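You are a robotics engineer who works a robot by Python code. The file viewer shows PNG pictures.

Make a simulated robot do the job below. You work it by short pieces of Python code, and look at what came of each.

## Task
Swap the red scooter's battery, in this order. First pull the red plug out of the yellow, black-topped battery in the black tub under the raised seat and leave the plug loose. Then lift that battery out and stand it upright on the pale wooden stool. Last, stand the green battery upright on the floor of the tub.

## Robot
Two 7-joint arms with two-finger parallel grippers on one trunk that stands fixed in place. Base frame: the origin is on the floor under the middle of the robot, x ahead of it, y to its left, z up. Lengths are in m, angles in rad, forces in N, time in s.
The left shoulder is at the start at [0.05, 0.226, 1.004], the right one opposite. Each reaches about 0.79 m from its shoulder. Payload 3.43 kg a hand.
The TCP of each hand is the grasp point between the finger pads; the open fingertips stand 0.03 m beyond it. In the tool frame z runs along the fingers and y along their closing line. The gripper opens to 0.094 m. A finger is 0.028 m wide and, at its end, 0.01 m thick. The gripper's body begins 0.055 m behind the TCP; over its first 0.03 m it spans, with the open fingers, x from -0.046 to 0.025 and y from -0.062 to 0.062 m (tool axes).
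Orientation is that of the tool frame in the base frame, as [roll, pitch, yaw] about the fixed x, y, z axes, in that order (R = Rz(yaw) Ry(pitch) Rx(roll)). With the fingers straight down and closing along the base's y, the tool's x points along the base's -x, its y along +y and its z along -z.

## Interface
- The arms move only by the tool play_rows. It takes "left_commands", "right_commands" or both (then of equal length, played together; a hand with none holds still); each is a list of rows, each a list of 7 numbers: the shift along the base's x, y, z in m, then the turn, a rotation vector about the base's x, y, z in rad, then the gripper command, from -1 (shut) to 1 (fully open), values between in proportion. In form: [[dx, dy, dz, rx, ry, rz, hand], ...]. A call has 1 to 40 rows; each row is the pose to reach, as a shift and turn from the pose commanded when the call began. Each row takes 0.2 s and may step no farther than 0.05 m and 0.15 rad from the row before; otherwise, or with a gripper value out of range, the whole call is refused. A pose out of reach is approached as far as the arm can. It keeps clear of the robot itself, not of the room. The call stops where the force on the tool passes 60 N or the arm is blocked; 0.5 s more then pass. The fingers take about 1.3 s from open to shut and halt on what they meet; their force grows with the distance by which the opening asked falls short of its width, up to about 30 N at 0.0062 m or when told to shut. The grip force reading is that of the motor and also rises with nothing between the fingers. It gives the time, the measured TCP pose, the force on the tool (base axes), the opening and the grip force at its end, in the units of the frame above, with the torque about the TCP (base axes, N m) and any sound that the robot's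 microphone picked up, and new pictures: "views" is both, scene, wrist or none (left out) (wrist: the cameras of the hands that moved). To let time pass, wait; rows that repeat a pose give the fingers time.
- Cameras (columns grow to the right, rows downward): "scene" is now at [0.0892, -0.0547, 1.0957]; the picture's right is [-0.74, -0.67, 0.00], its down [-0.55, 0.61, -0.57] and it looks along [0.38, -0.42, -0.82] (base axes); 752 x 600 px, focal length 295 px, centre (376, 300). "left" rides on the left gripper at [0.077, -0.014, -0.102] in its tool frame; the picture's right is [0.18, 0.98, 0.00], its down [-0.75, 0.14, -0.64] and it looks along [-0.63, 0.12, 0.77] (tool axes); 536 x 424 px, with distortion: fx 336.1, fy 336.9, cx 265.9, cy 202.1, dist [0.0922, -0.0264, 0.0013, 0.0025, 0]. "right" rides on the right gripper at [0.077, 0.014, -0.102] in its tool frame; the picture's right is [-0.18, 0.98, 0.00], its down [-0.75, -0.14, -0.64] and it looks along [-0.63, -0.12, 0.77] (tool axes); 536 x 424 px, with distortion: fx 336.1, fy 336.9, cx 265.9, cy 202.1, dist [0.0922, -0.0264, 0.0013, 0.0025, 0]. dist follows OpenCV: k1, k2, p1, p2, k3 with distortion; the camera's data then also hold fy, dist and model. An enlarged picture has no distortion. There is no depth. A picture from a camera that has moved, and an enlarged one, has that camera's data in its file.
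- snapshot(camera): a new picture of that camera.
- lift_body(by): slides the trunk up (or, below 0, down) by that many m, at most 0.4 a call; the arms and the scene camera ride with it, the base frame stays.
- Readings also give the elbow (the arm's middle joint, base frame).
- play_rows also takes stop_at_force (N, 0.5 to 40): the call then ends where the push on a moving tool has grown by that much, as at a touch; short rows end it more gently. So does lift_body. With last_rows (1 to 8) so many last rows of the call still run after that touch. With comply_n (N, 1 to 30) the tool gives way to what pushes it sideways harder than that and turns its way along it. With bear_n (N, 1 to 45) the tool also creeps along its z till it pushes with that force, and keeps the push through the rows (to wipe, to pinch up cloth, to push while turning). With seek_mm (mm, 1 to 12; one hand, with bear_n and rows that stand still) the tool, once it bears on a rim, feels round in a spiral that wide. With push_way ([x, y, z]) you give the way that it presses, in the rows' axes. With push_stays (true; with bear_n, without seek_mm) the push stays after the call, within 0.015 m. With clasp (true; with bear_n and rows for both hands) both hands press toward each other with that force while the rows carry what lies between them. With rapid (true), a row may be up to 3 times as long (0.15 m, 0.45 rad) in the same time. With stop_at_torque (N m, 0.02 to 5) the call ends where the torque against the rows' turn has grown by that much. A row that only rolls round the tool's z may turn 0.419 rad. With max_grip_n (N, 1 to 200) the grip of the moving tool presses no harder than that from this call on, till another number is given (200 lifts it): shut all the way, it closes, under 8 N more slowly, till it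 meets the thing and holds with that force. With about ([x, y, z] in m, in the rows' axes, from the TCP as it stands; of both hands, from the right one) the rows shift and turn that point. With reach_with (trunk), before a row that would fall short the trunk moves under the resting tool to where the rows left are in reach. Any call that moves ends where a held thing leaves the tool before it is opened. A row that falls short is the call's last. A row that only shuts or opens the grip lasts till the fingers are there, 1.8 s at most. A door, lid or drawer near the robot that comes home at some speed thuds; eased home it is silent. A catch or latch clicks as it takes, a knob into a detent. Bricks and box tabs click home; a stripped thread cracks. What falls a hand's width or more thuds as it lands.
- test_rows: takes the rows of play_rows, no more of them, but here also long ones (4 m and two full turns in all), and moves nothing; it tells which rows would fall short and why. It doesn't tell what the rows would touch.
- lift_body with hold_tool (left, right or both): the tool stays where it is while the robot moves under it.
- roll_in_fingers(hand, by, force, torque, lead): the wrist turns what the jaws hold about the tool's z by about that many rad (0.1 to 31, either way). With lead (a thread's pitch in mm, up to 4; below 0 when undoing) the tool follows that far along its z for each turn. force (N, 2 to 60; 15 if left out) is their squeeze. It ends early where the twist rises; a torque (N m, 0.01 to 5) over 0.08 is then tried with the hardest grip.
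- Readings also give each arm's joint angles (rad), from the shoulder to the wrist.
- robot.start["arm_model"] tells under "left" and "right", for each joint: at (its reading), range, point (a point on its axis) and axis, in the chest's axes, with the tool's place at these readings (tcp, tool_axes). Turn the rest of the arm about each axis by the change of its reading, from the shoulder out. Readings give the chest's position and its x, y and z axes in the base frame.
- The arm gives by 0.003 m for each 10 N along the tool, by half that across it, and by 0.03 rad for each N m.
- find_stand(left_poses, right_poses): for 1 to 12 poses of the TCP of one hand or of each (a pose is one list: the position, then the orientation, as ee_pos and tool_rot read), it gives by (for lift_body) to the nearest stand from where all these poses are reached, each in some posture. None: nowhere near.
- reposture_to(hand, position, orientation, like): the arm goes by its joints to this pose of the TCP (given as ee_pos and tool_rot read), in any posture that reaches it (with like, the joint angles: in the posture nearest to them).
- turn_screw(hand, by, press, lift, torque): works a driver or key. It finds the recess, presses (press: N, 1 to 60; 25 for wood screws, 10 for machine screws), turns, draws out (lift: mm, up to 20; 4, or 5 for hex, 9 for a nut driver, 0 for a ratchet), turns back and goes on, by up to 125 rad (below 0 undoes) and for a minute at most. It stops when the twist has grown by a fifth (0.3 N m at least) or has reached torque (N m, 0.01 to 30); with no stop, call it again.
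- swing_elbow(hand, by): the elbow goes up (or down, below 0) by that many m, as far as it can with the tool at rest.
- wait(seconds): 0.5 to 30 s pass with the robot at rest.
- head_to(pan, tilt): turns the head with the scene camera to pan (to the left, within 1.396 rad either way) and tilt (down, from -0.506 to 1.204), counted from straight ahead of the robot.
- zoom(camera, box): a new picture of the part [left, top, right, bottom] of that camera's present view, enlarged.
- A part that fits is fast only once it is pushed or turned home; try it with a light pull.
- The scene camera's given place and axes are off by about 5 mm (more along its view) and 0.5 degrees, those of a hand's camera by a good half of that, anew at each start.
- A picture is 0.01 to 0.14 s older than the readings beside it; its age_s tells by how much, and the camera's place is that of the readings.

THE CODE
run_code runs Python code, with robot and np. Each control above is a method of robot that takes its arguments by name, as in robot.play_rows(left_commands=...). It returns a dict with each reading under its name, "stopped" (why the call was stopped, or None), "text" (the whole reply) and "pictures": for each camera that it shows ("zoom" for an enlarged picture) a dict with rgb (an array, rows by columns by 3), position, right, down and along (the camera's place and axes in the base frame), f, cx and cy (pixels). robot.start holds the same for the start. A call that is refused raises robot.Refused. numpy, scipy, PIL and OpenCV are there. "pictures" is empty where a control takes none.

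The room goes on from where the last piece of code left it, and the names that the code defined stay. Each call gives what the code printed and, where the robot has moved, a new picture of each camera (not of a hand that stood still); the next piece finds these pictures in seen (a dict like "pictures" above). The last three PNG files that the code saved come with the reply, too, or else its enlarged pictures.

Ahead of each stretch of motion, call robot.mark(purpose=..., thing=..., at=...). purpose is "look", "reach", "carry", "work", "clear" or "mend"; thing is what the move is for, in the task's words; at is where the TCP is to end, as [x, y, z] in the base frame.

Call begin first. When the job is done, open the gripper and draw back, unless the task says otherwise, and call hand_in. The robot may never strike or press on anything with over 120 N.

Request:
begin()

```text
The code runs in /workdir/runs/start0.
clock: 0.0
left_ee_pos: [0.3422, -0.0577, 0.7883]
left_tool_rot: [3.141, -0.001, 3.141]
left_contact_force: [0.4, 0.7, 0.1]
left_wrist_torque: [0.02, 0.0, -0.03]
left_opening: 0.094
left_grasp_force: 0.1
left_joint angles: [1.059, 0.014, -1.173, 1.778, 1.101, -2.011, 1.552]
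left_elbow: [0.3193, 0.2108, 0.8628]
right_ee_pos: [0.2695, -0.308, 0.8115]
right_tool_rot: [3.141, 0.0, 3.141]
right_contact_force: [0.0, -0.9, 0.1]
right_wrist_torque: [0.02, -0.03, 0.0]
right_opening: 0.094
right_grasp_force: 0.2
right_joint angles: [0.358, 1.532, -0.354, 2.471, -1.59, 1.602, -2.229]
right_elbow: [0.0744, -0.5304, 0.9928]
trunk travel left (down, up): [-0.031, 0.236]
chest position: [0.0001, -0.0011, 1.0038]
chest axes: [[1.0, -0.0002, 0.0], [0.0002, 1.0, 0.0], [0.0, 0.0, 1.0]]
head pan, tilt: [-0.838, 0.97]
at 0 s; pictures: scene, right, left
```

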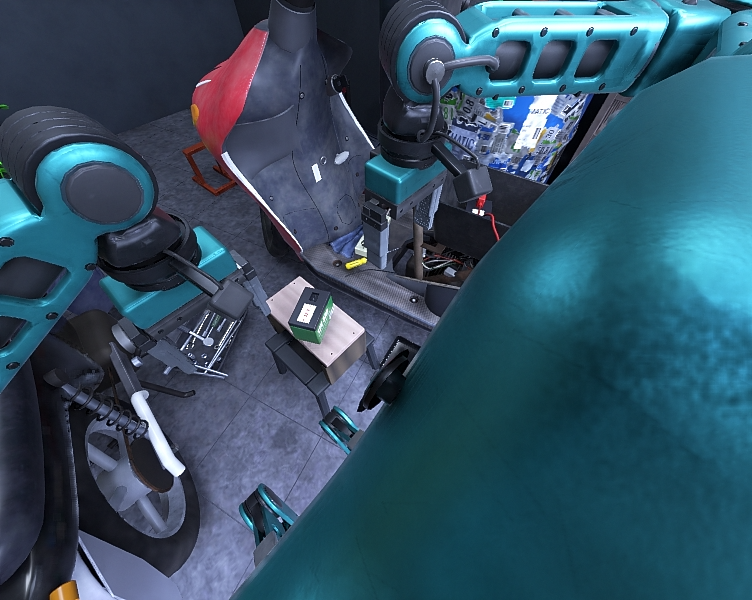

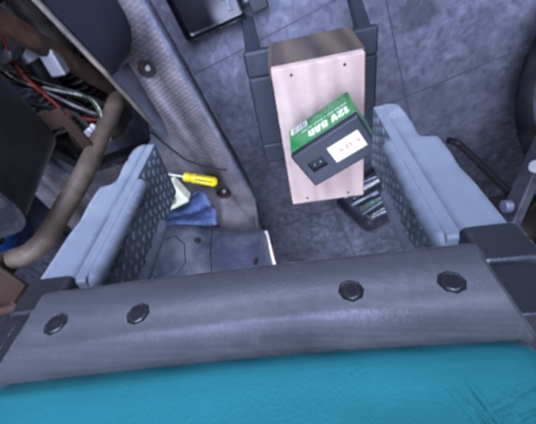

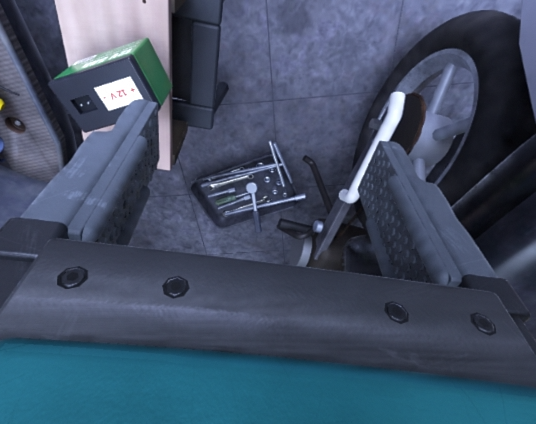

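```python
print(robot.start.keys())
print(robot.start['arm_model'])
for k,v in robot.start['pictures'].items():
    print(k,{a:b for a,b in v.items() if a!='rgb'})
z=robot.zoom(camera='scene',box=[400,130,580,290])
z2=robot.zoom(camera='scene',box=[240,250,420,410])
```

```text
dict_keys(['stopped', 'text', 'clock', 'left_ee_pos', 'left_tool_rot', 'left_contact_force', 'left_wrist_torque', 'left_opening', 'left_grasp_force', 'left_joint angles', 'left_elbow', 'right_ee_pos', 'right_tool_rot', 'right_contact_force', 'right_wrist_torque', 'right_opening', 'right_grasp_force', 'right_joint angles', 'right_elbow', 'trunk travel left (down, up)', 'chest position', 'chest axes', 'head pan, tilt', 'pictures', 'arm_model'])
{'left': {'at': [1.06011, 0.01344, -1.17304, 1.77779, 1.10078, -2.0101, 1.55247], 'range': [[-1.15192, 2.96706], [-0.40143, 2.56563], [-2.56563, 2.56563], [0.03491, 2.51327], [-2.86234, 2.86234], [-2.00713, 2.00713], [-3.00197, 3.00197]], 'point': [[0.05, 0.1612, 0.0], [0.05, 0.2256, 0.0], [0.1295, 0.2268, -0.0445], [0.319, 0.2113, -0.1418], [0.3385, 0.1226, -0.11], [0.3418, -0.0583, -0.025], [0.3418, -0.0583, -0.08]], 'axis': [[0.0, -1.0, 0.0], [0.4887, 0.0, 0.8724], [-0.8724, -0.0135, 0.4887], [-0.446, -0.3873, -0.8069], [-0.0165, 0.905, -0.4252], [-0.9998, -0.0182, 0.0], [0.0, -0.0001, 1.0]], 'slides': [False, False, False, False, False, False, False], 'tcp': [0.3418, -0.0583, -0.215], 'tool_axes': [[-1.0, 0.0001, 0.0], [0.0001, 1.0, 0.0001], [0.0, 0.0001, -1.0]]}, 'right': {'at': [0.35832, 1.53257, -0.3543, 2.47069, -1.58965, 1.60151, -2.22826], 'range': [[-1.15192, 2.96706], [-0.40143, 2.56563], [-2.56563, 2.56563], [0.03491, 2.51327], [-2.86234, 2.86234], [-2.00713, 2.00713], [-3.00197, 3.00197]], 'point': [[0.05, -0.1612, 0.0], [0.05, -0.2256, 0.0], [0.0512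, -0.3167, -0.0033], [0.0741, -0.5289, -0.0108], [0.1474, -0.4667, -0.0083], [0.2696, -0.3086, -0.0021], [0.2696, -0.3086, -0.0571]], 'axis': [[0.0, -1.0, 0.0], [-0.9365, 0.0, -0.3507], [0.0134, -0.9993, -0.0358], [-0.0038, -0.0359, 0.9993], [0.6111, 0.7909, 0.0307], [-0.7913, 0.6114, 0.0], [0.0, 0.0, -1.0]], 'slides': [False, False, False, False, False, False, False], 'tcp': [0.2696, -0.3086, -0.1921], 'tool_axes': [[-1.0, 0.0003, 0.0], [0.0003, 1.0, 0.0], [0.0, 0.0, -1.0]]}}
scene {'position': array([ 0.0892, -0.0547,  1.0957]), 'right': array([-0.7435, -0.6687,  0.    ]), 'down': array([-0.5515,  0.6132, -0.5656]), 'along': array([ 0.3782, -0.4205, -0.8247]), 'f': 295.4, 'cx': 376.0, 'cy': 300.0, 'age_s': 0.078}
right {'position': array([ 0.1895, -0.2938,  0.9135]), 'right': array([1.856e-01, 9.826e-01, 1.000e-04]), 'down': array([ 0.7535, -0.1424,  0.6419]), 'along': array([ 0.6307, -0.1191, -0.7668]), 'f': 336.1, 'cx': 265.9, 'cy': 202.1, 'fy': 336.9, 'dist': array([ 0.0922, -0.0264,  0.0013,  0.0025,  0.    ]), 'model': 'radial', 'age_s': 0.076}
left {'position': array([ 0.2643, -0.0742,  0.8899]), 'right': array([-0.1836,  0.983 , -0.0011]), 'down': array([0.7539, 0.1416, 0.6416]), 'along': array([ 0.6308,  0.117 , -0.767 ]), 'f': 336.1, 'cx': 265.9, 'cy': 202.1, 'fy': 336.9, 'dist': array([ 0.0922, -0.0264,  0.0013,  0.0025,  0.    ]), 'model': 'radial', 'age_s': 0.105}
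at 0 s; pictures: 002_zoom.png, 003_zoom.png
```

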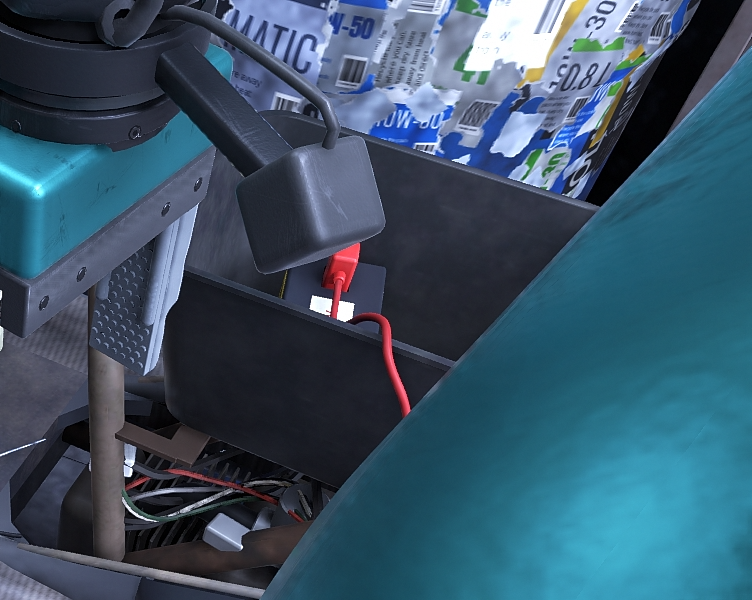

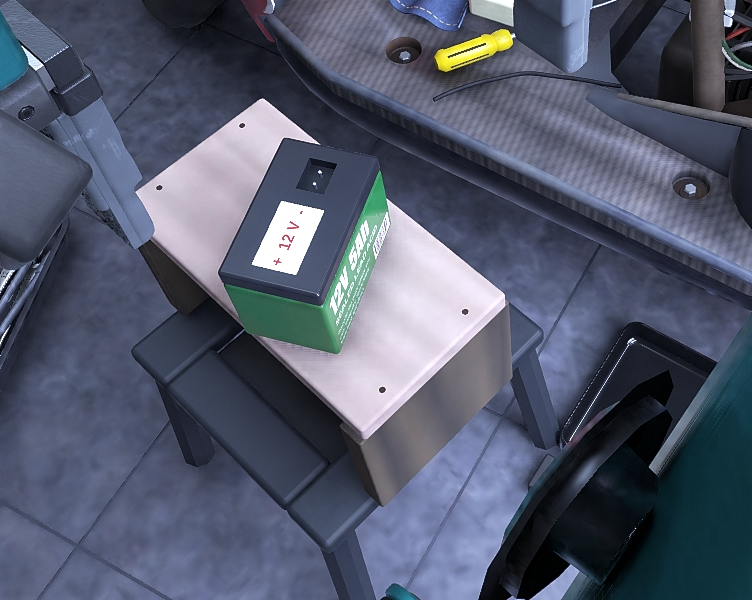

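```python
import cv2
from PIL import Image
from scipy.spatial.transform import Rotation as Rot
def ray(p,u,v):
    f=p['f'];fy=p.get('fy',f)
    if p.get('dist') is not None:
        K=np.array([[f,0,p['cx']],[0,fy,p['cy']],[0,0,1.]])
        x,y=cv2.undistortPoints(np.array([[[u,v]]],float),K,np.array(p['dist'],float))[0,0]
    else: x,y=(u-p['cx'])/f,(v-p['cy'])/fy
    d=np.array(p['right'])*x+np.array(p['down'])*y+np.array(p['along'])
    return np.array(p['position']),d/np.linalg.norm(d)
def tri(*obs):
    A=np.zeros((3,3));b=np.zeros(3);rs=[ray(*o) for o in obs]
    for o,d in rs:
        M=np.eye(3)-np.outer(d,d);A+=M;b+=M@o
    X=np.linalg.solve(A,b)
    return X.round(4),[round(float(np.linalg.norm(np.cross(X-o,d))),4) for o,d in rs]
def onz(p,u,v,z):
    o,d=ray(p,u,v);return (o+d*(z-o[2])/d[2]).round(4)
def proj(p,X):
    d=np.array(X,float)-np.array(p['position'])
    c=np.array([d@np.array(p['right']),d@np.array(p['down']),d@np.array(p['along'])])
    f=p['f'];fy=p.get('fy',f)
    K=np.array([[f,0,p['cx']],[0,fy,p['cy']],[0,0,1.]])
    D=np.array(p['dist'],float) if p.get('dist') is not None else np.zeros(5)
    return cv2.projectPoints(c[None],np.zeros(3),np.zeros(3),K,D)[0][0,0].round(1)
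S0=robot.start['pictures']
zs_tub=z['pictures']['zoom'];zs_st=z2['pictures']['zoom']
print({a:b for a,b in zs_st.items() if a!='rgb'})
zr=robot.zoom(camera='right',box=[210,15,450,215])['pictures']['zoom']
zl=robot.zoom(camera='left',box=[10,0,230,180])['pictures']['zoom']
print({a:b for a,b in zr.items() if a!='rgb'})
```

```text
{'position': array([ 0.0892, -0.0547,  1.0957]), 'right': array([-0.7435, -0.6687,  0.    ]), 'down': array([-0.5515,  0.6132, -0.5656]), 'along': array([ 0.3782, -0.4205, -0.8247]), 'f': 1107.9, 'cx': 548.5, 'cy': 187.5, 'age_s': 0.078}
{'position': array([ 0.1895, -0.2938,  0.9135]), 'right': array([1.856e-01, 9.826e-01, 1.000e-04]), 'down': array([ 0.7535, -0.1424,  0.6419]), 'along': array([ 0.6307, -0.1191, -0.7668]), 'f': 725.5, 'cx': 134.9, 'cy': 393.4, 'age_s': 0.076}
at 0 s; pictures: 004_zoom.png, 005_zoom.png
```

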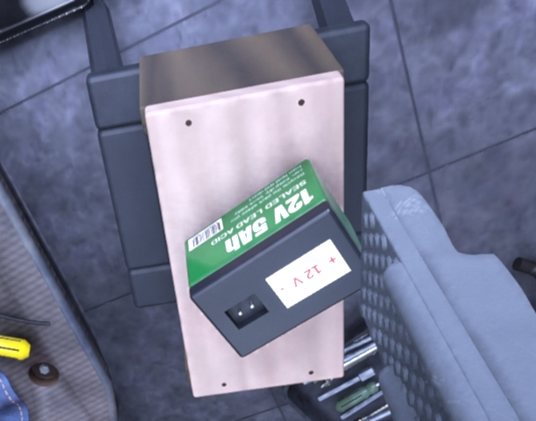

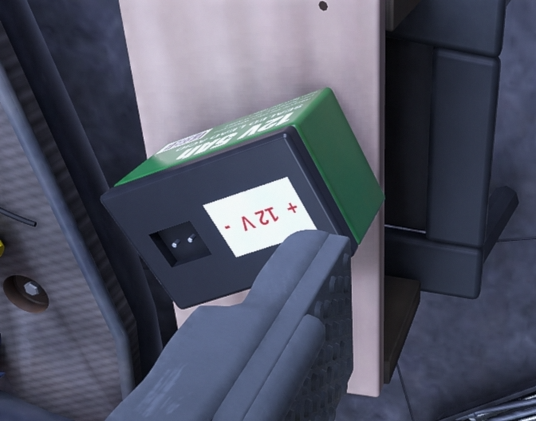

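```python
print('h1',tri((zs_st,465,311.5),(zr,188.5,123)))
print('h2',tri((zs_st,382,390),(zr,301,102.5),(zl,323,5.5)))
print('h3',tri((zs_st,242,125.5),(zr,224,384.5)))
print('h4',tri((zs_st,159.5,187.5),(zr,311,372.5)))
print('A',tri((zs_st,283,138),(zr,243,356),(zl,180,308)))
print('B',tri((zs_st,379,157),(zr,190,292),(zl,101,199)))
print('C',tri((zs_st,321,295),(zr,328,211),(zl,288,131)))
print('lab1',tri((zs_st,280,201),(zr,285,309),(zl,236,257)))
print('lab2',tri((zs_st,323,209),(zr,265,279),(zl,204,205)))
print('lab3',tri((zs_st,297,275),(zr,329,239),(zl,288,177)))
print('lab4',tri((zs_st,252,264),(zr,351,270)))
print('botC',tri((zs_st,338,353),(zr,307,160),(zl,329,88)))
```

```text
h1 (array([ 0.3769, -0.29  ,  0.4028]), [0.0027, 0.0027])
h2 (array([ 0.3789, -0.2106,  0.396 ]), [0.0035, 0.0019, 0.0021])
h3 (array([ 0.628 , -0.2921,  0.3933]), [0.0045, 0.0045])
h4 (array([ 0.6289, -0.2119,  0.3926]), [0.0043, 0.0043])
A (array([ 0.5323, -0.275 ,  0.4762]), [0.006, 0.0032, 0.0028])
B (array([ 0.4717, -0.3073,  0.475 ]), [0.0063, 0.0052, 0.0023])
C (array([ 0.4208, -0.2093,  0.477 ]), [0.0043, 0.0008, 0.0043])
lab1 (array([ 0.4955, -0.2407,  0.4743]), [0.005, 0.0021, 0.003])
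lab2 (array([ 0.4663, -0.2535,  0.4779]), [0.0057, 0.0028, 0.0032])
lab3 (array([ 0.4426, -0.2093,  0.4775]), [0.0042, 0.0019, 0.0026])
lab4 (array([ 0.4687, -0.1959,  0.4814]), [0.0034, 0.0034])
botC (array([ 0.4203, -0.2084,  0.3983]), [0.0038, 0.0019, 0.0025])
at 0 s; pictures: none, as the robot has not moved
```

```python
print('A',tri((zr,243,356),(zl,180,308)))
print('B',tri((zr,190,292),(zl,101,199)))
print('C',tri((zr,328,211),(zl,288,131)))
print('lab1',tri((zr,285,309),(zl,236,257)))
print('lab2',tri((zr,265,279),(zl,204,205)))
print('lab3',tri((zr,329,239),(zl,288,177)))
print('botC',tri((zr,307,160),(zl,329,88)))
print('h2',tri((zr,301,102.5),(zl,323,5.5)))
for zz in (0.5,0.55,0.6,0.65,0.7): print(zz,onz(zs_tub,332,308,zz),onz(zs_tub,187,270,zz),onz(zs_tub,455,365,zz),onz(zs_tub,600,208,zz))
robot.mark(purpose='look',thing='black tub under the raised seat',at=[0.2695,-0.308,0.8115])
h=robot.head_to(pan=-1.35,tilt=0.75)
print(h['text'])
```

```text
A (array([ 0.5314, -0.2747,  0.4725]), [0.0002, 0.0002])
B (array([ 0.4721, -0.307 ,  0.4688]), [0.0022, 0.0022])
C (array([ 0.4215, -0.2085,  0.471 ]), [0.0017, 0.0017])
lab1 (array([ 0.4947, -0.2407,  0.4709]), [0.0005, 0.0005])
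lab2 (array([ 0.4662, -0.2534,  0.4726]), [0.0002, 0.0002])
lab3 (array([ 0.4429, -0.2088,  0.4728]), [0.0003, 0.0003])
botC (array([ 0.4204, -0.2082,  0.3928]), [0.0004, 0.0004])
h2 (array([ 0.3787, -0.2105,  0.3906]), [0.0002, 0.0002])
0.5 [ 0.3477 -0.8118  0.5   ] [ 0.4642 -0.7727  0.5   ] [ 0.2403 -0.8167  0.5   ] [ 0.2415 -1.0892  0.5   ]
0.55 [ 0.326  -0.7482  0.55  ] [ 0.4327 -0.7124  0.55  ] [ 0.2277 -0.7528  0.55  ] [ 0.2287 -1.0024  0.55  ]
0.6 [ 0.3043 -0.6847  0.6   ] [ 0.4013 -0.6521  0.6   ] [ 0.215  -0.6888  0.6   ] [ 0.2159 -0.9156  0.6   ]
0.65 [ 0.2826 -0.6212  0.65  ] [ 0.3698 -0.5919  0.65  ] [ 0.2023 -0.6249  0.65  ] [ 0.2031 -0.8287  0.65  ]
0.7 [ 0.2609 -0.5576  0.7   ] [ 0.3383 -0.5316  0.7   ] [ 0.1896 -0.5609  0.7   ] [ 0.1904 -0.7419  0.7   ]
clock: 1.3
left_ee_pos: [0.3422, -0.0576, 0.7883]
left_tool_rot: [3.141, -0.001, 3.141]
left_contact_force: [-0.3, 0.7, -0.6]
left_wrist_torque: [-0.03, 0.04, 0.05]
left_opening: 0.094
left_grasp_force: 0.0
left_joint angles: [1.059, 0.014, -1.173, 1.778, 1.101, -2.011, 1.553]
left_elbow: [0.3193, 0.2108, 0.8628]
right_ee_pos: [0.2696, -0.3079, 0.8115]
right_tool_rot: [3.141, 0.0, 3.141]
right_contact_force: [-0.4, 1.1, 0.2]
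right_wrist_torque: [-0.01, 0.0, 0.04]
right_opening: 0.094
right_grasp_force: 0.0
right_joint angles: [0.358, 1.532, -0.354, 2.471, -1.59, 1.602, -2.229]
right_elbow: [0.0744, -0.5304, 0.9928]
trunk travel left (down, up): [-0.031, 0.236]
chest position: [0.0001, -0.0011, 1.0038]
chest axes: [[1.0, 0.0, 0.0], [0.0, 1.0, 0.0], [0.0, 0.0, 1.0]]
head pan, tilt: [-1.347, 0.752]
at 1 s; pictures: scene
```

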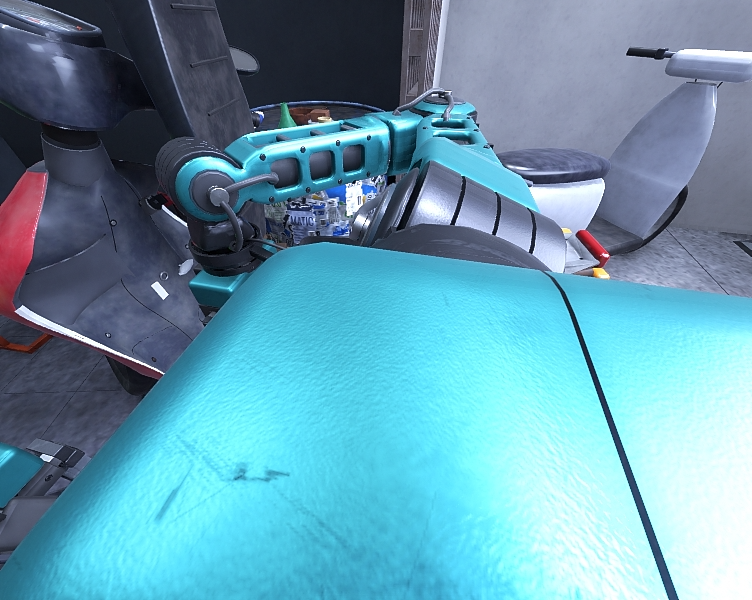

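```python
S1=h['pictures']['scene']
print({a:b for a,b in S1.items() if a!='rgb'})
h=robot.head_to(pan=-0.75,tilt=0.8)
S2=h['pictures']['scene']
print({a:b for a,b in S2.items() if a!='rgb'})
z3=robot.zoom(camera='scene',box=[330,0,690,330])['pictures']['zoom']
```

```text
{'position': array([ 0.059 , -0.0832,  1.1129]), 'right': array([-0.975 , -0.2222,  0.    ]), 'down': array([-0.1519,  0.6668, -0.7296]), 'along': array([ 0.1621, -0.7114, -0.6839]), 'f': 295.4, 'cx': 376.0, 'cy': 300.0, 'age_s': 0.09}
{'position': array([ 0.1009, -0.0566,  1.1091]), 'right': array([-0.6809, -0.7324,  0.    ]), 'down': array([-0.5248,  0.4878, -0.6976]), 'along': array([ 0.5109, -0.475 , -0.7165]), 'f': 295.4, 'cx': 376.0, 'cy': 300.0, 'age_s': 0.095}
at 3 s; pictures: scene, 009_zoom.png
```

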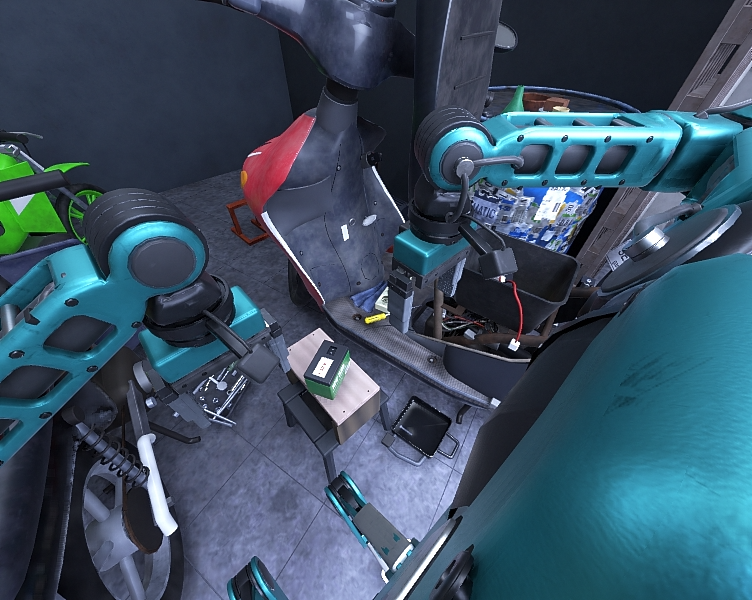

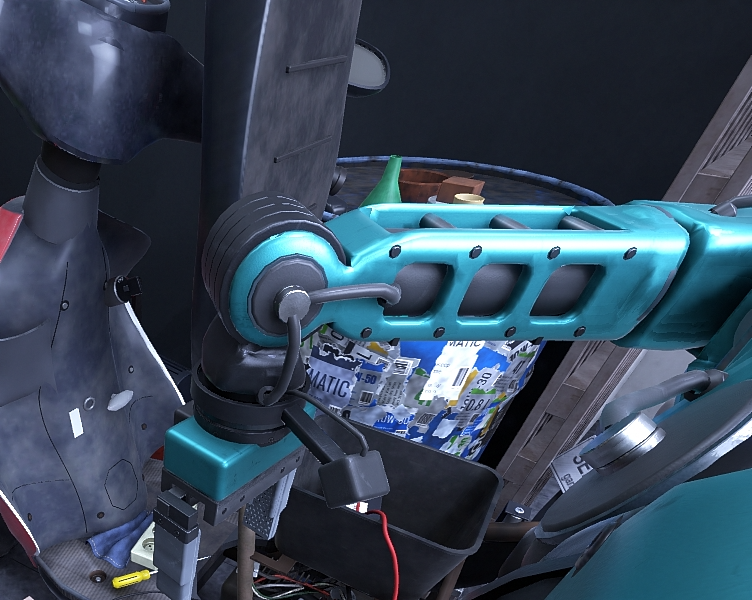

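```python
z4=robot.zoom(camera='scene',box=[410,210,610,380])['pictures']['zoom']
zr2=robot.zoom(camera='right',box=[0,0,270,320])['pictures']['zoom']
```

```text
at 3 s; pictures: 011_zoom.png, 012_zoom.png
```

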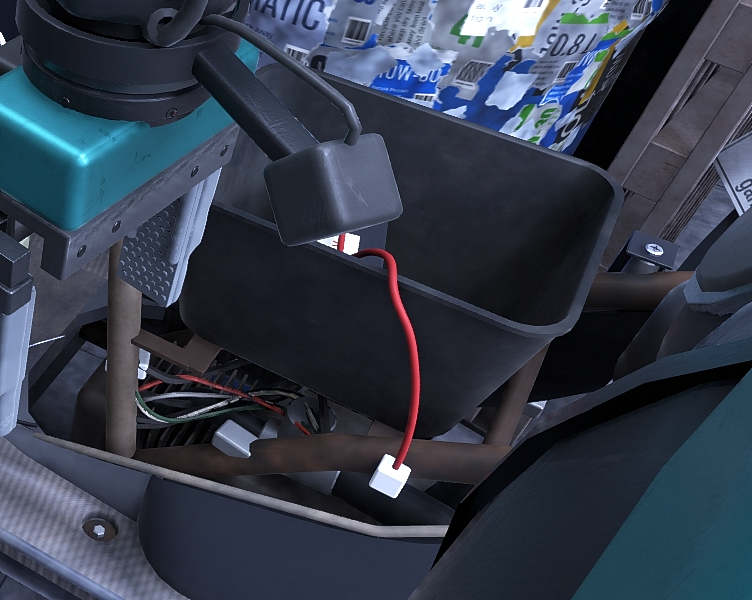

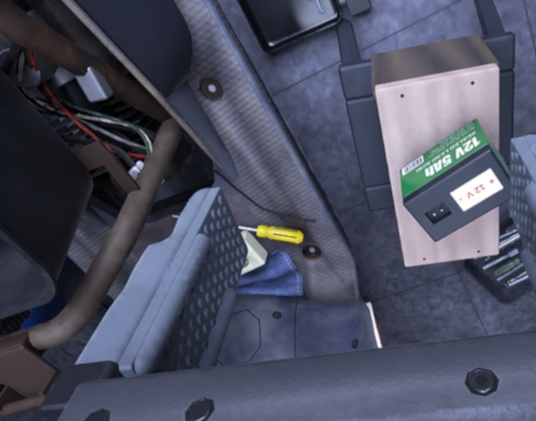

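```python
print('bolt',tri((z4,99,530),(zr2,211,89)))
print('block',tri((z4,232,438),(zr2,95,85)))
print('tube',tri((z4,121,455),(zr2,172,125)))
o,d1=ray(z4,212,205);_,d2=ray(z4,530,333);n=np.cross(d1,d2)
for uv in [(0,195),(30,235),(54,280),(0,312)]:
    o2,d=ray(zr2,*uv);t=((o-o2)@n)/(d@n);print(uv,o2+t*d)
for zz in (0.62,0.65,0.68,0.71):
    print(zz,[onz(z4,*uv,zz)[:2] for uv in [(212,205),(530,333),(575,322),(620,195),(600,168),(310,67),(260,68)]])
im=Image.fromarray(zr2['rgb']).crop((0,0,268,424)).resize((670,1060),Image.LANCZOS)
Image.fromarray((255*(np.array(im)/255.)**0.5).astype(np.uint8)).save('a.png')
```

```text
bolt (array([ 0.3549, -0.5342,  0.3107]), [0.0027, 0.0027])
block (array([ 0.286 , -0.5741,  0.4756]), [0.0024, 0.0024])
tube (array([ 0.3795, -0.5879,  0.3477]), [0.0033, 0.0033])
(0, 195) [ 0.20423574 -0.3297861   0.87870974]
(30, 235) [ 0.21387684 -0.34001585  0.86917964]
(54, 280) [ 0.26511967 -0.4092043   0.8069078 ]
(0, 312) [ 0.1701414  -0.26116606  0.93785322]
0.62 [array([ 0.38  , -0.6246]), array([ 0.164 , -0.6677]), array([ 0.1484, -0.699 ]), array([ 0.1814, -0.8552]), array([ 0.2049, -0.8774]), array([ 0.4318, -0.8391]), array([ 0.46  , -0.8064])]
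0.65 [array([ 0.3629, -0.5898]), array([ 0.1601, -0.6302]), array([ 0.1455, -0.6596]), array([ 0.1765, -0.8062]), array([ 0.1985, -0.8271]), array([ 0.4115, -0.7911]), array([ 0.438 , -0.7605])]
0.68 [array([ 0.3457, -0.555 ]), array([ 0.1563, -0.5928]), array([ 0.1426, -0.6202]), array([ 0.1715, -0.7572]), array([ 0.1922, -0.7767]), array([ 0.3912, -0.7431]), array([ 0.416 , -0.7145])]
0.71 [array([ 0.3286, -0.5201]), array([ 0.1524, -0.5553]), array([ 0.1397, -0.5808]), array([ 0.1666, -0.7082]), array([ 0.1858, -0.7264]), array([ 0.3709, -0.6951]), array([ 0.3939, -0.6685])]
at 3 s; pictures: a.png
```

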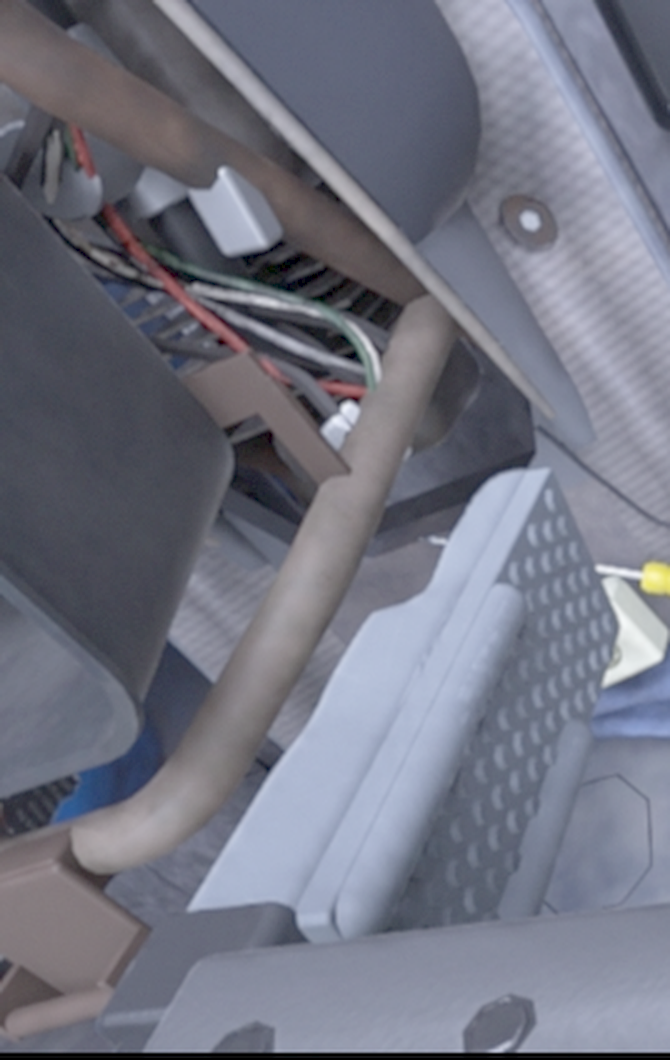

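```python
print('br',tri((z4,200,372),(zr2,99,141)))
print('tubbot',tri((z4,183,325),(zr2,93,184)))
for zz in (0.54,0.57,0.6,0.63):
    a=onz(zs_tub,311,296,zz);b=onz(zs_tub,354,303,zz);c=onz(zs_tub,386,267,zz);d=onz(zs_tub,382,313,zz);e=onz(zs_tub,288,270,zz);f=onz(zs_tub,282,297,zz)
    u=(c-d)/np.linalg.norm(c-d)
    print(zz,np.linalg.norm(a-b),c,np.degrees(np.arctan2(u[1],u[0])),np.degrees(np.arctan2((a-b)[1],(a-b)[0])),np.linalg.norm(np.cross(e-c,u)),onz(zs_tub,336,285,zz))
Image.fromarray(zs_tub['rgb']).crop((250,210,430,350)).resize((900,700),Image.LANCZOS).save('a.png')
print(robot.test_rows(right_commands=[[0.02,-0.37,0.0,0,0,-0.3,0],[0.05,-0.42,-0.2,0,0,-0.3,0],[0.05,-0.42,-0.26,0,0,-0.3,0]])['text'])
```

```text
br (array([ 0.3222, -0.5671,  0.5257]), [0.0031, 0.0031])
tubbot (array([ 0.3685, -0.6123,  0.5086]), [0.0023, 0.0023])
0.54 0.032514919652368864 [ 0.3244 -0.8326  0.54  ] -63.658759323290525 27.27431620507251 0.07414168361714082 [ 0.3423 -0.7869  0.54  ]
0.57 0.03081509370422227 [ 0.3117 -0.7906  0.57  ] -63.67170689482915 27.230284325697458 0.07011676437408138 [ 0.3286 -0.7473  0.57  ]
0.6 0.029026367323521537 [ 0.299  -0.7486  0.6   ] -63.585594697112164 27.271280795740974 0.06613035500008758 [ 0.3149 -0.7078  0.6   ]
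0.63 0.02723765775539444 [ 0.2863 -0.7066  0.63  ] -63.64853881025649 27.31766180645248 0.06208640294100978 [ 0.3013 -0.6683  0.63  ]
right hand would fall short: row 1, 2, 3 (row 1: joint 7 at its end (1 is at the shoulder); short by 0.11 m and 0.087 rad; no clear posture reaches the last pose from here; it does with the tool turned by [-0.471, -0.244, 0.0] rad about the base axes; with reach_with the robot looks for a place from which the rows are in reach)
at 3 s; pictures: scene, a.png
```

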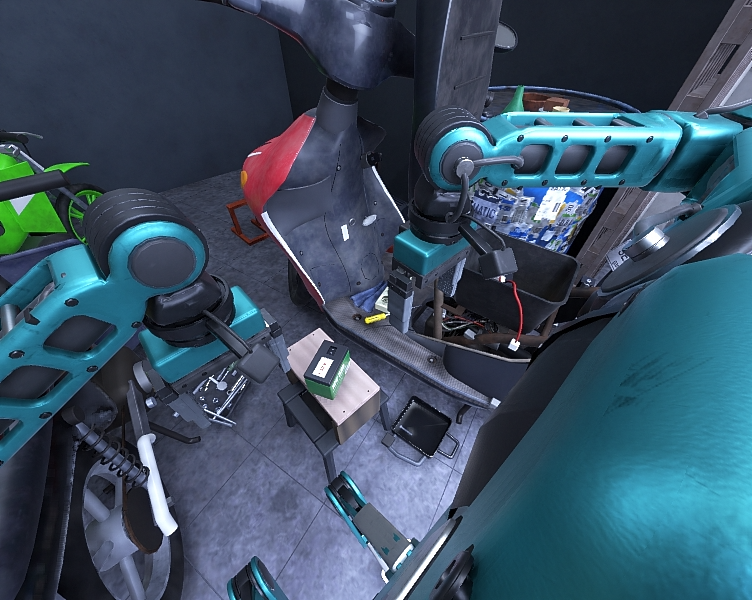

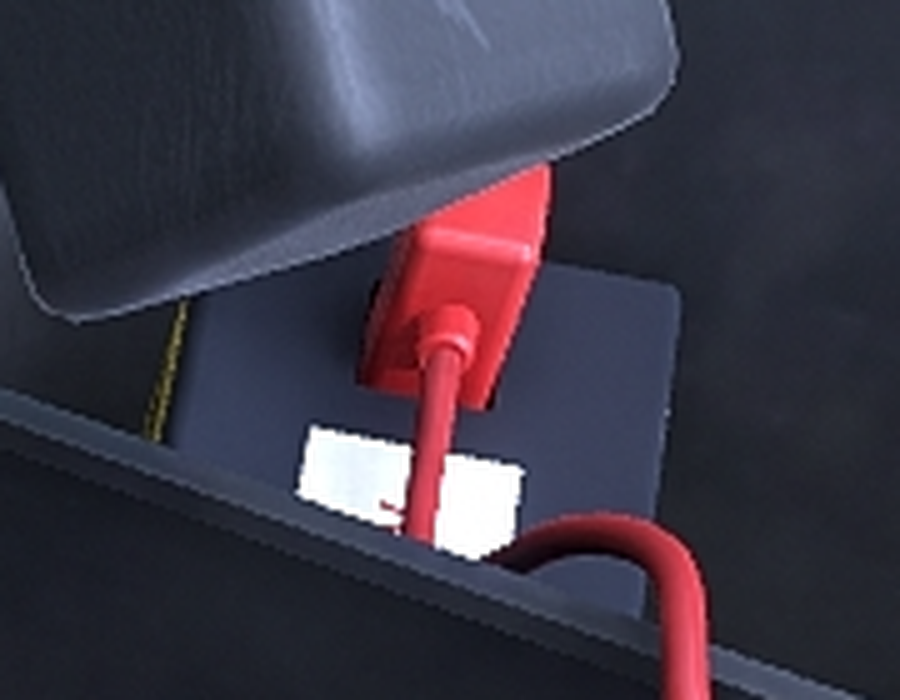

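```python
AM=robot.start['arm_model']
def fk(q,side='right',chest=(0.0001,-0.0011,1.0038)):
    m=AM[side];R=np.eye(3);t=np.zeros(3);pts=[]
    for i in range(7):
        p=np.array(m['point'][i]);a=np.array(m['axis'][i]);a=a/np.linalg.norm(a)
        pts.append(R@p+t+chest)
        Ri=Rot.from_rotvec(a*(q[i]-m['at'][i])).as_matrix()
        t=t+R@(p-Ri@p);R=R@Ri
    return R@np.array(m['tcp'])+t+chest, R@np.array(m['tool_axes']).T, np.array(pts)
print(fk(robot.start['right_joint angles'])[0])
print('stool',[onz(zr,*uv,0.392) for uv in [(145,107),(343,71),(343,376),(194,396)]])
print('stool',[onz(zs_st,*uv,0.392) for uv in [(507,297),(362,438),(128,196),(263,98)]])
print('stool L',[onz(zl,*uv,0.392) for uv in [(381,0),(380,394),(119,0),(178,325)]])
# seat edges against vertical planes parallel to the scooter axis
ax=np.array([np.cos(np.radians(11.3)),np.sin(np.radians(11.3)),0]);nn=np.array([-ax[1],ax[0],0])
c0=np.array([0.29,-0.705,0])
for off,uvs in [(0.1,[(240,195),(255,0)]),(-0.1,[(333,170),(360,0),(310,330)])]:
    for uv in uvs:
        o,d=ray(z3,*uv);t=((c0+off*nn-o)@nn)/(d@nn);X=o+t*d;print(off,X.round(3),((X-c0)@ax).round(3))
def Rtool(az,tilt):
    # tool x (camera side) points to azimuth az; fingers lean that way by tilt
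    az=np.radians(az);tl=np.radians(tilt)
    u=np.array([np.cos(az),np.sin(az),0]);k=np.array([0,0,1.])
    zt=-k*np.cos(tl)+u*np.sin(tl);xt=u*np.cos(tl)+k*np.sin(tl)
    return np.stack([xt,np.cross(zt,xt),zt],1)
def pose(p,az,tilt): return list(map(float,p))+list(Rot.from_matrix(Rtool(az,tilt)).as_euler('xyz'))
for p,az in [([0.335,-0.76,0.61],-63),([0.32,-0.73,0.56],-63),([0.476,-0.242,0.46],-62.5),([0.59,-0.25,0.46],-62.5),([0.59,-0.25,0.46],-40)]:
    for tl in (0,10,20,30):
        r=robot.find_stand(right_poses=[pose(p,az,tl)]);print(p,az,tl,r['text'][:120])
```

```text
[ 0.26964124 -0.30960913  0.81165289]
stool [array([ 0.3612, -0.319 ,  0.392 ]), array([ 0.3626, -0.1818,  0.392 ]), array([ 0.6335, -0.183 ,  0.392 ]), array([ 0.6319, -0.3208,  0.392 ])]
stool [array([ 0.3701, -0.3223,  0.392 ]), array([ 0.3689, -0.1798,  0.392 ]), array([ 0.6462, -0.1922,  0.392 ]), array([ 0.6442, -0.3236,  0.392 ])]
stool L [array([ 0.3698, -0.1792,  0.392 ]), array([ 0.6302, -0.1781,  0.392 ]), array([ 0.3957, -0.3182,  0.392 ]), array([ 0.5972, -0.3169,  0.392 ])]
0.1 [ 0.488 -0.564  0.968] 0.221
0.1 [ 0.496 -0.562  1.106] 0.23
-0.1 [ 0.506 -0.764  0.961] 0.2
-0.1 [ 0.517 -0.762  1.105] 0.211
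-0.1 [ 0.487 -0.768  0.769] 0.181
[0.335, -0.76, 0.61] -63 0 by: None
[0.335, -0.76, 0.61] -63 10 by: None
[0.335, -0.76, 0.61] -63 20 by: None
[0.335, -0.76, 0.61] -63 30 by: 0.0
[0.32, -0.73, 0.56] -63 0 by: None
[0.32, -0.73, 0.56] -63 10 by: None
[0.32, -0.73, 0.56] -63 20 by: None
[0.32, -0.73, 0.56] -63 30 by: 0.0
[0.476, -0.242, 0.46] -62.5 0 by: 0.0
[0.476, -0.242, 0.46] -62.5 10 by: 0.0
[0.476, -0.242, 0.46] -62.5 20 by: 0.0
[0.476, -0.242, 0.46] -62.5 30 by: 0.0
[0.59, -0.25, 0.46] -62.5 0 by: None
[0.59, -0.25, 0.46] -62.5 10 by: None
[0.59, -0.25, 0.46] -62.5 20 by: None
[0.59, -0.25, 0.46] -62.5 30 by: None
[0.59, -0.25, 0.46] -40 0 by: None
[0.59, -0.25, 0.46] -40 10 by: None
[0.59, -0.25, 0.46] -40 20 by: None
[0.59, -0.25, 0.46] -40 30 by: None
at 3 s; pictures: scene
```

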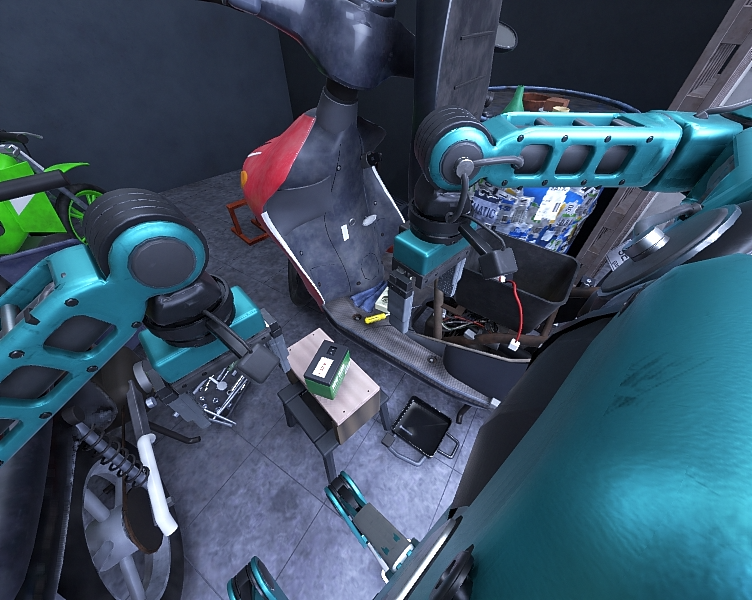

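```python
robot.mark(purpose='reach',thing='red plug',at=[0.2696,-0.308,0.781])
r=robot.lift_body(by=-0.031);print(r['text'])
last=r
def cur():
    return np.array(last['right_ee_pos']),Rot.from_euler('xyz',last['right_tool_rot']).as_matrix()
Pc,Rc=cur()
def row(p,R,g):
    return [float(x) for x in list(np.array(p)-Pc)+list(Rot.from_matrix(R@Rc.T).as_rotvec())+[g]]
def test(wps):
    return robot.test_rows(right_commands=[row(p,Rtool(az,tl),1) for p,az,tl in wps])['text']
pre=[([0.3,-0.45,0.8],90,0),([0.3,-0.55,0.8],0,0),([0.3,-0.65,0.8],-63,10)]
for p,az in [([0.335,-0.76,0.61],-63),([0.32,-0.73,0.56],-63)]:
    for tl in (5,10,15,20,25):
        print(p,az,tl,test(pre+[(p,az,tl)]))
pre2=pre+[([0.5,-0.3,0.7],-63,20)]
for p,az in [([0.579,-0.246,0.465],-62.5),([0.574,-0.236,0.465],-62.5),([0.58,-0.24,0.465],-52),([0.56,-0.25,0.46],-62.5),([0.545,-0.25,0.46],-62.5)]:
    for tl in (20,28):
        print(p,az,tl,test(pre2+[(p,az,tl)]))
```

```text
clock: 3.8
left_ee_pos: [0.3424, -0.0583, 0.7581]
left_tool_rot: [3.141, -0.001, 3.141]
left_contact_force: [1.8, 0.1, -0.2]
left_wrist_torque: [-0.01, 0.0, -0.02]
left_opening: 0.094
left_grasp_force: 0.1
left_joint angles: [1.058, 0.012, -1.171, 1.778, 1.1, -2.012, 1.552]
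left_elbow: [0.3179, 0.2119, 0.8302]
right_ee_pos: [0.2691, -0.3095, 0.7802]
right_tool_rot: [3.141, 0.0, 3.141]
right_contact_force: [0.7, 0.3, 0.4]
right_wrist_torque: [0.0, 0.0, 0.0]
right_opening: 0.094
right_grasp_force: 0.2
right_joint angles: [0.337, 1.531, -0.333, 2.471, -1.592, 1.604, -2.227]
right_elbow: [0.0746, -0.5273, 0.964]
trunk travel left (down, up): [0.0, 0.267]
chest position: [-0.0001, 0.0001, 0.9737]
chest axes: [[1.0, 0.0, 0.0], [0.0, 1.0, 0.0], [0.0, 0.0, 1.0]]
head pan, tilt: [-0.749, 0.799]
[0.335, -0.76, 0.61] -63 5 right hand would fall short: row 3, 4 (row 3: joint 7 at its end (1 is at the shoulder); short by 0.044 m and 2.304 rad; no clear posture reaches the last pose from here; it does with the tool turned by [-0.471, -0.244, 0.0] rad about the base axes; with reach_with the robot looks for a place from which the rows are in reach)
[0.335, -0.76, 0.61] -63 10 right hand would fall short: row 3, 4 (row 3: joint 7 at its end (1 is at the shoulder); short by 0.044 m and 2.304 rad; another posture of the arm reaches the last pose; with reach_with the robot looks for a place from which the rows are in reach)
[0.335, -0.76, 0.61] -63 15 right hand would fall short: row 3, 4 (row 3: joint 7 at its end (1 is at the shoulder); short by 0.044 m and 2.304 rad; another posture of the arm reaches the last pose; with reach_with the robot looks for a place from which the rows are in reach)
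[0.335, -0.76, 0.61] -63 20 right hand would fall short: row 3, 4 (row 3: joint 7 at its end (1 is at the shoulder); short by 0.044 m and 2.304 rad; another posture of the arm reaches the last pose; with reach_with the robot looks for a place from which the rows are in reach)
[0.335, -0.76, 0.61] -63 25 right hand would fall short: row 3, 4 (row 3: joint 7 at its end (1 is at the shoulder); short by 0.044 m and 2.304 rad; another posture of the arm reaches the last pose; with reach_with the robot looks for a place from which the rows are in reach)
[0.32, -0.73, 0.56] -63 5 right hand would fall short: row 3, 4 (row 3: joint 7 at its end (1 is at the shoulder); short by 0.044 m and 2.304 rad; another posture of the arm reaches the last pose; with reach_with the robot looks for a place from which the rows are in reach)
[0.32, -0.73, 0.56] -63 10 right hand would fall short: row 3, 4 (row 3: joint 7 at its end (1 is at the shoulder); short by 0.044 m and 2.304 rad; another posture of the arm reaches the last pose; with reach_with the robot looks for a place from which the rows are in reach)
[0.32, -0.73, 0.56] -63 15 right hand would fall short: row 3, 4 (row 3: joint 7 at its end (1 is at the shoulder); short by 0.044 m and 2.304 rad; another posture of the arm reaches the last pose; with reach_with the robot looks for a place from which the rows are in reach)
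[0.32, -0.73, 0.56] -63 20 right hand would fall short: row 3, 4 (row 3: joint 7 at its end (1 is at the shoulder); short by 0.044 m and 2.304 rad; another posture of the arm reaches the last pose; with reach_with the robot looks for a place from which the rows are in reach)
[0.32, -0.73, 0.56] -63 25 right hand would fall short: row 3, 4 (row 3: joint 7 at its end (1 is at the shoulder); short by 0.044 m and 2.304 rad; another posture of the arm reaches the last pose; with reach_with the robot looks for a place from which the rows are in reach)
[0.579, -0.246, 0.465] -62.5 20 right hand would fall short: row 3, 4, 5 (row 3: joint 7 at its end (1 is at the shoulder); short by 0.044 m and 2.304 rad; another posture of the arm reaches the last pose; with reach_with the robot looks for a place from which the rows are in reach)
[0.579, -0.246, 0.465] -62.5 28 right hand would fall short: row 3, 4, 5 (row 3: joint 7 at its end (1 is at the shoulder); short by 0.044 m and 2.304 rad; another posture of the arm reaches the last pose; with reach_with the robot looks for a place from which the rows are in reach)
[0.574, -0.236, 0.465] -62.5 20 right hand would fall short: row 3, 4, 5 (row 3: joint 7 at its end (1 is at the shoulder); short by 0.044 m and 2.304 rad; another posture of the arm reaches the last pose; with reach_with the robot looks for a place from which the rows are in reach)
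[0.574, -0.236, 0.465] -62.5 28 right hand would fall short: row 3, 4, 5 (row 3: joint 7 at its end (1 is at the shoulder); short by 0.044 m and 2.304 rad; another posture of the arm reaches the last pose; with reach_with the robot looks for a place from which the rows are in reach)
[0.58, -0.24, 0.465] -52 20 right hand would fall short: row 3, 4, 5 (row 3: joint 7 at its end (1 is at the shoulder); short by 0.044 m and 2.304 rad; another posture of the arm reaches the last pose; with reach_with the robot looks for a place from which the rows are in reach)
[0.58, -0.24, 0.465] -52 28 right hand would fall short: row 3, 4, 5 (row 3: joint 7 at its end (1 is at the shoulder); short by 0.044 m and 2.304 rad; another posture of the arm reaches the last pose; with reach_with the robot looks for a place from which the rows are in reach)
[0.56, -0.25, 0.46] -62.5 20 right hand would fall short: row 3, 4, 5 (row 3: joint 7 at its end (1 is at the shoulder); short by 0.044 m and 2.304 rad; another posture of the arm reaches the last pose; with reach_with the robot looks for a place from which the rows are in reach)
[0.56, -0.25, 0.46] -62.5 28 right hand would fall short: row 3, 4, 5 (row 3: joint 7 at its end (1 is at the shoulder); short by 0.044 m and 2.304 rad; another posture of the arm reaches the last pose; with reach_with the robot looks for a place from which the rows are in reach)
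[0.545, -0.25, 0.46] -62.5 20 right hand would fall short: row 3, 4, 5 (row 3: joint 7 at its end (1 is at the shoulder); short by 0.044 m and 2.304 rad; another posture of the arm reaches the last pose; with reach_with the robot looks for a place from which the rows are in reach)
[0.545, -0.25, 0.46] -62.5 28 right hand would fall short: row 3, 4, 5 (row 3: joint 7 at its end (1 is at the shoulder); short by 0.044 m and 2.304 rad; another posture of the arm reaches the last pose; with reach_with the robot looks for a place from which the rows are in reach)
at 4 s; pictures: scene, right, left
```

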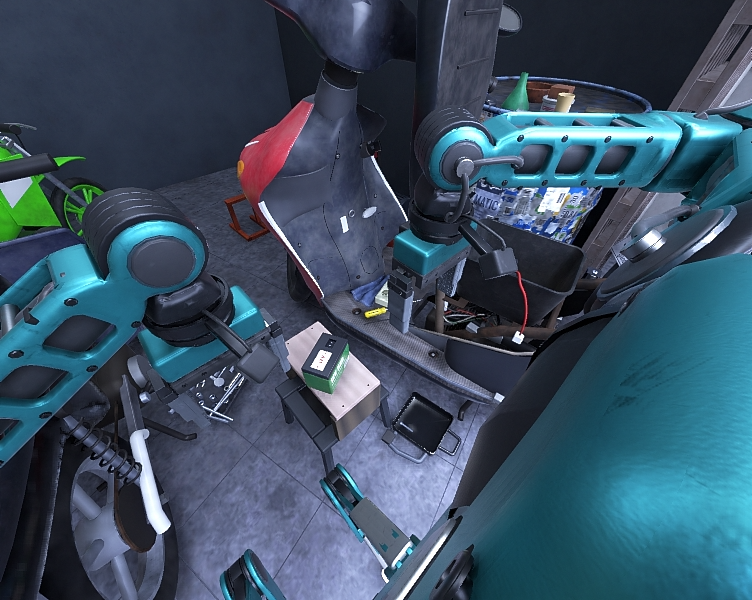

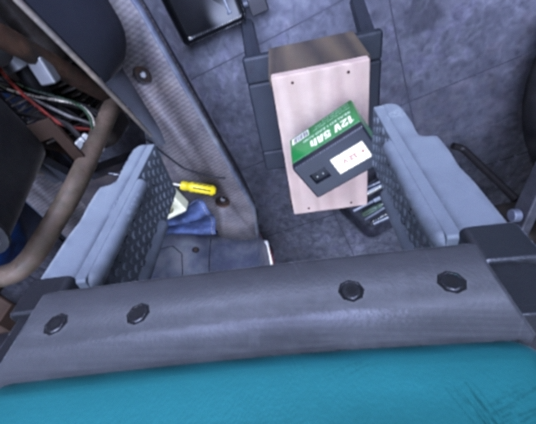

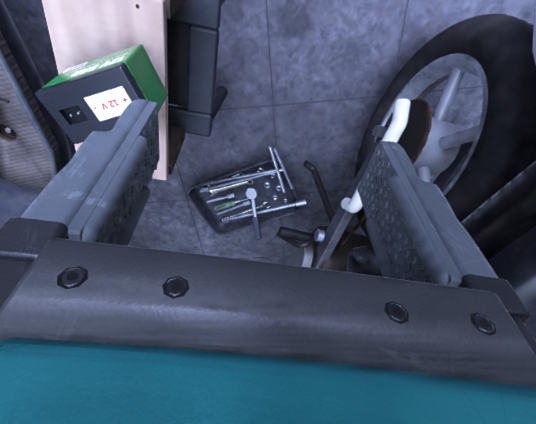

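```python
S3=dict(seen)
def unwrap(rows):
    prev=np.zeros(3)
    for r in rows:
        v=np.array(r[3:6]);n=np.linalg.norm(v)
        if n>1e-6:
            c=[v,v*(n-2*np.pi)/n];v=min(c,key=lambda w:np.linalg.norm(w-prev))
        r[3:6]=[float(x) for x in v];prev=v
    return rows
def test(wps):
    return robot.test_rows(right_commands=unwrap([row(p,Rtool(az,tl),1) for p,az,tl in wps]))['text'][:200]
pre=[([0.3,-0.45,0.8],90,0),([0.3,-0.55,0.8],5,0),([0.3,-0.6,0.8],-20,0),([0.3,-0.65,0.8],-63,10)]
for p,az in [([0.335,-0.76,0.61],-63),([0.32,-0.73,0.56],-63)]:
    for tl in (5,10,15,20):
        print(p,az,tl,test(pre+[(p,az,tl)]))
pre2=pre+[([0.5,-0.3,0.7],-63,20)]
for p,az in [([0.579,-0.246,0.465],-62.5),([0.574,-0.236,0.465],-62.5),([0.58,-0.24,0.465],-52),([0.56,-0.25,0.46],-62.5),([0.545,-0.25,0.46],-62.5)]:
    for tl in (20,28):
        print(p,az,tl,test(pre2+[(p,az,tl)]))
```

```text
[0.335, -0.76, 0.61] -63 5 right hand would fall short: row 5 (row 5: the arm is stretched; short by 0.015 m and 0.0 rad; no clear posture reaches the last pose from here; it does with the tool turned by [-0.471, -0.244, 0.0] r
[0.335, -0.76, 0.61] -63 10 every row is in reach
[0.335, -0.76, 0.61] -63 15 every row is in reach
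[0.335, -0.76, 0.61] -63 20 every row is in reach
[0.32, -0.73, 0.56] -63 5 every row is in reach
[0.32, -0.73, 0.56] -63 10 every row is in reach
[0.32, -0.73, 0.56] -63 15 every row is in reach
[0.32, -0.73, 0.56] -63 20 every row is in reach
[0.579, -0.246, 0.465] -62.5 20 every row is in reach
[0.579, -0.246, 0.465] -62.5 28 every row is in reach
[0.574, -0.236, 0.465] -62.5 20 every row is in reach
[0.574, -0.236, 0.465] -62.5 28 every row is in reach
[0.58, -0.24, 0.465] -52 20 every row is in reach
[0.58, -0.24, 0.465] -52 28 every row is in reach
[0.56, -0.25, 0.46] -62.5 20 every row is in reach
[0.56, -0.25, 0.46] -62.5 28 every row is in reach
[0.545, -0.25, 0.46] -62.5 20 every row is in reach
[0.545, -0.25, 0.46] -62.5 28 every row is in reach
at 4 s; pictures: scene
```

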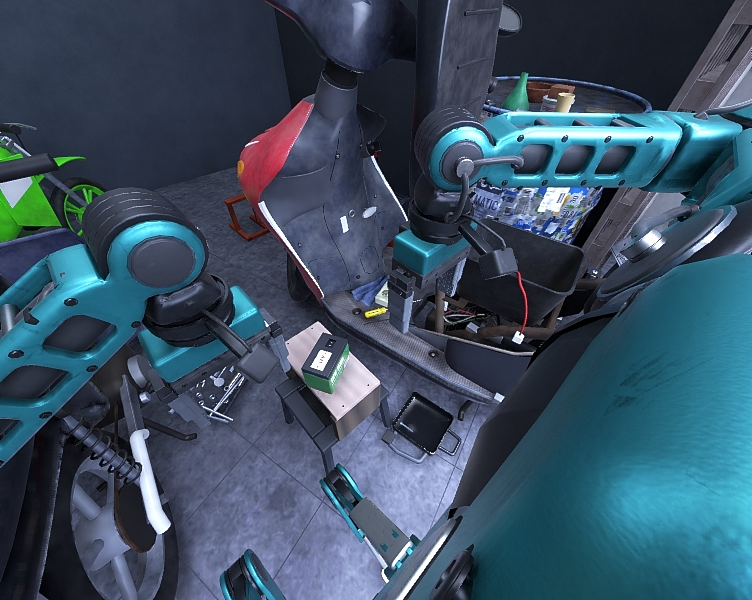

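```python
SH=np.array([0.05,-0.2256,0.9737])
def wd(p,az,tl): return np.linalg.norm(np.array(p)-0.19*Rtool(az,tl)[:,2]-SH)
for x in (0.58,0.585,0.59,0.595,0.60,0.61,0.63):
    p=[x,-0.246,0.465];print(x,round(wd(p,-62.5,22),4),test(pre2+[(p,-62.5,22)])[:110])
z5=robot.zoom(camera='scene',box=[410,200,610,370])['pictures']['zoom']
zr3=robot.zoom(camera='right',box=[240,40,420,225])['pictures']['zoom']
zl3=robot.zoom(camera='left',box=[10,0,230,190])['pictures']['zoom']
```

```text
0.58 0.5996 every row is in reach
0.585 0.6038 right hand would fall short: row 6 (row 6: the arm is stretched; short by 0.006 m and 0.0 rad; no clear postur
0.59 0.6079 right hand would fall short: row 6 (row 6: the arm is stretched; short by 0.011 m and 0.0 rad; no clear postur
0.595 0.6121 right hand would fall short: row 6 (row 6: the arm is stretched; short by 0.017 m and 0.0 rad; no clear postur
0.6 0.6163 right hand would fall short: row 6 (row 6: the arm is stretched; short by 0.021 m and 0.0 rad; no clear postur
0.61 0.6247 right hand would fall short: row 6 (row 6: the arm is stretched; short by 0.031 m and 0.0 rad; no clear postur
0.63 0.6417 right hand would fall short: row 6 (row 6: the arm is stretched; short by 0.049 m and 0.017 rad; no clear post
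at 4 s; pictures: scene, 084_zoom.png, 085_zoom.png, 086_zoom.png
```

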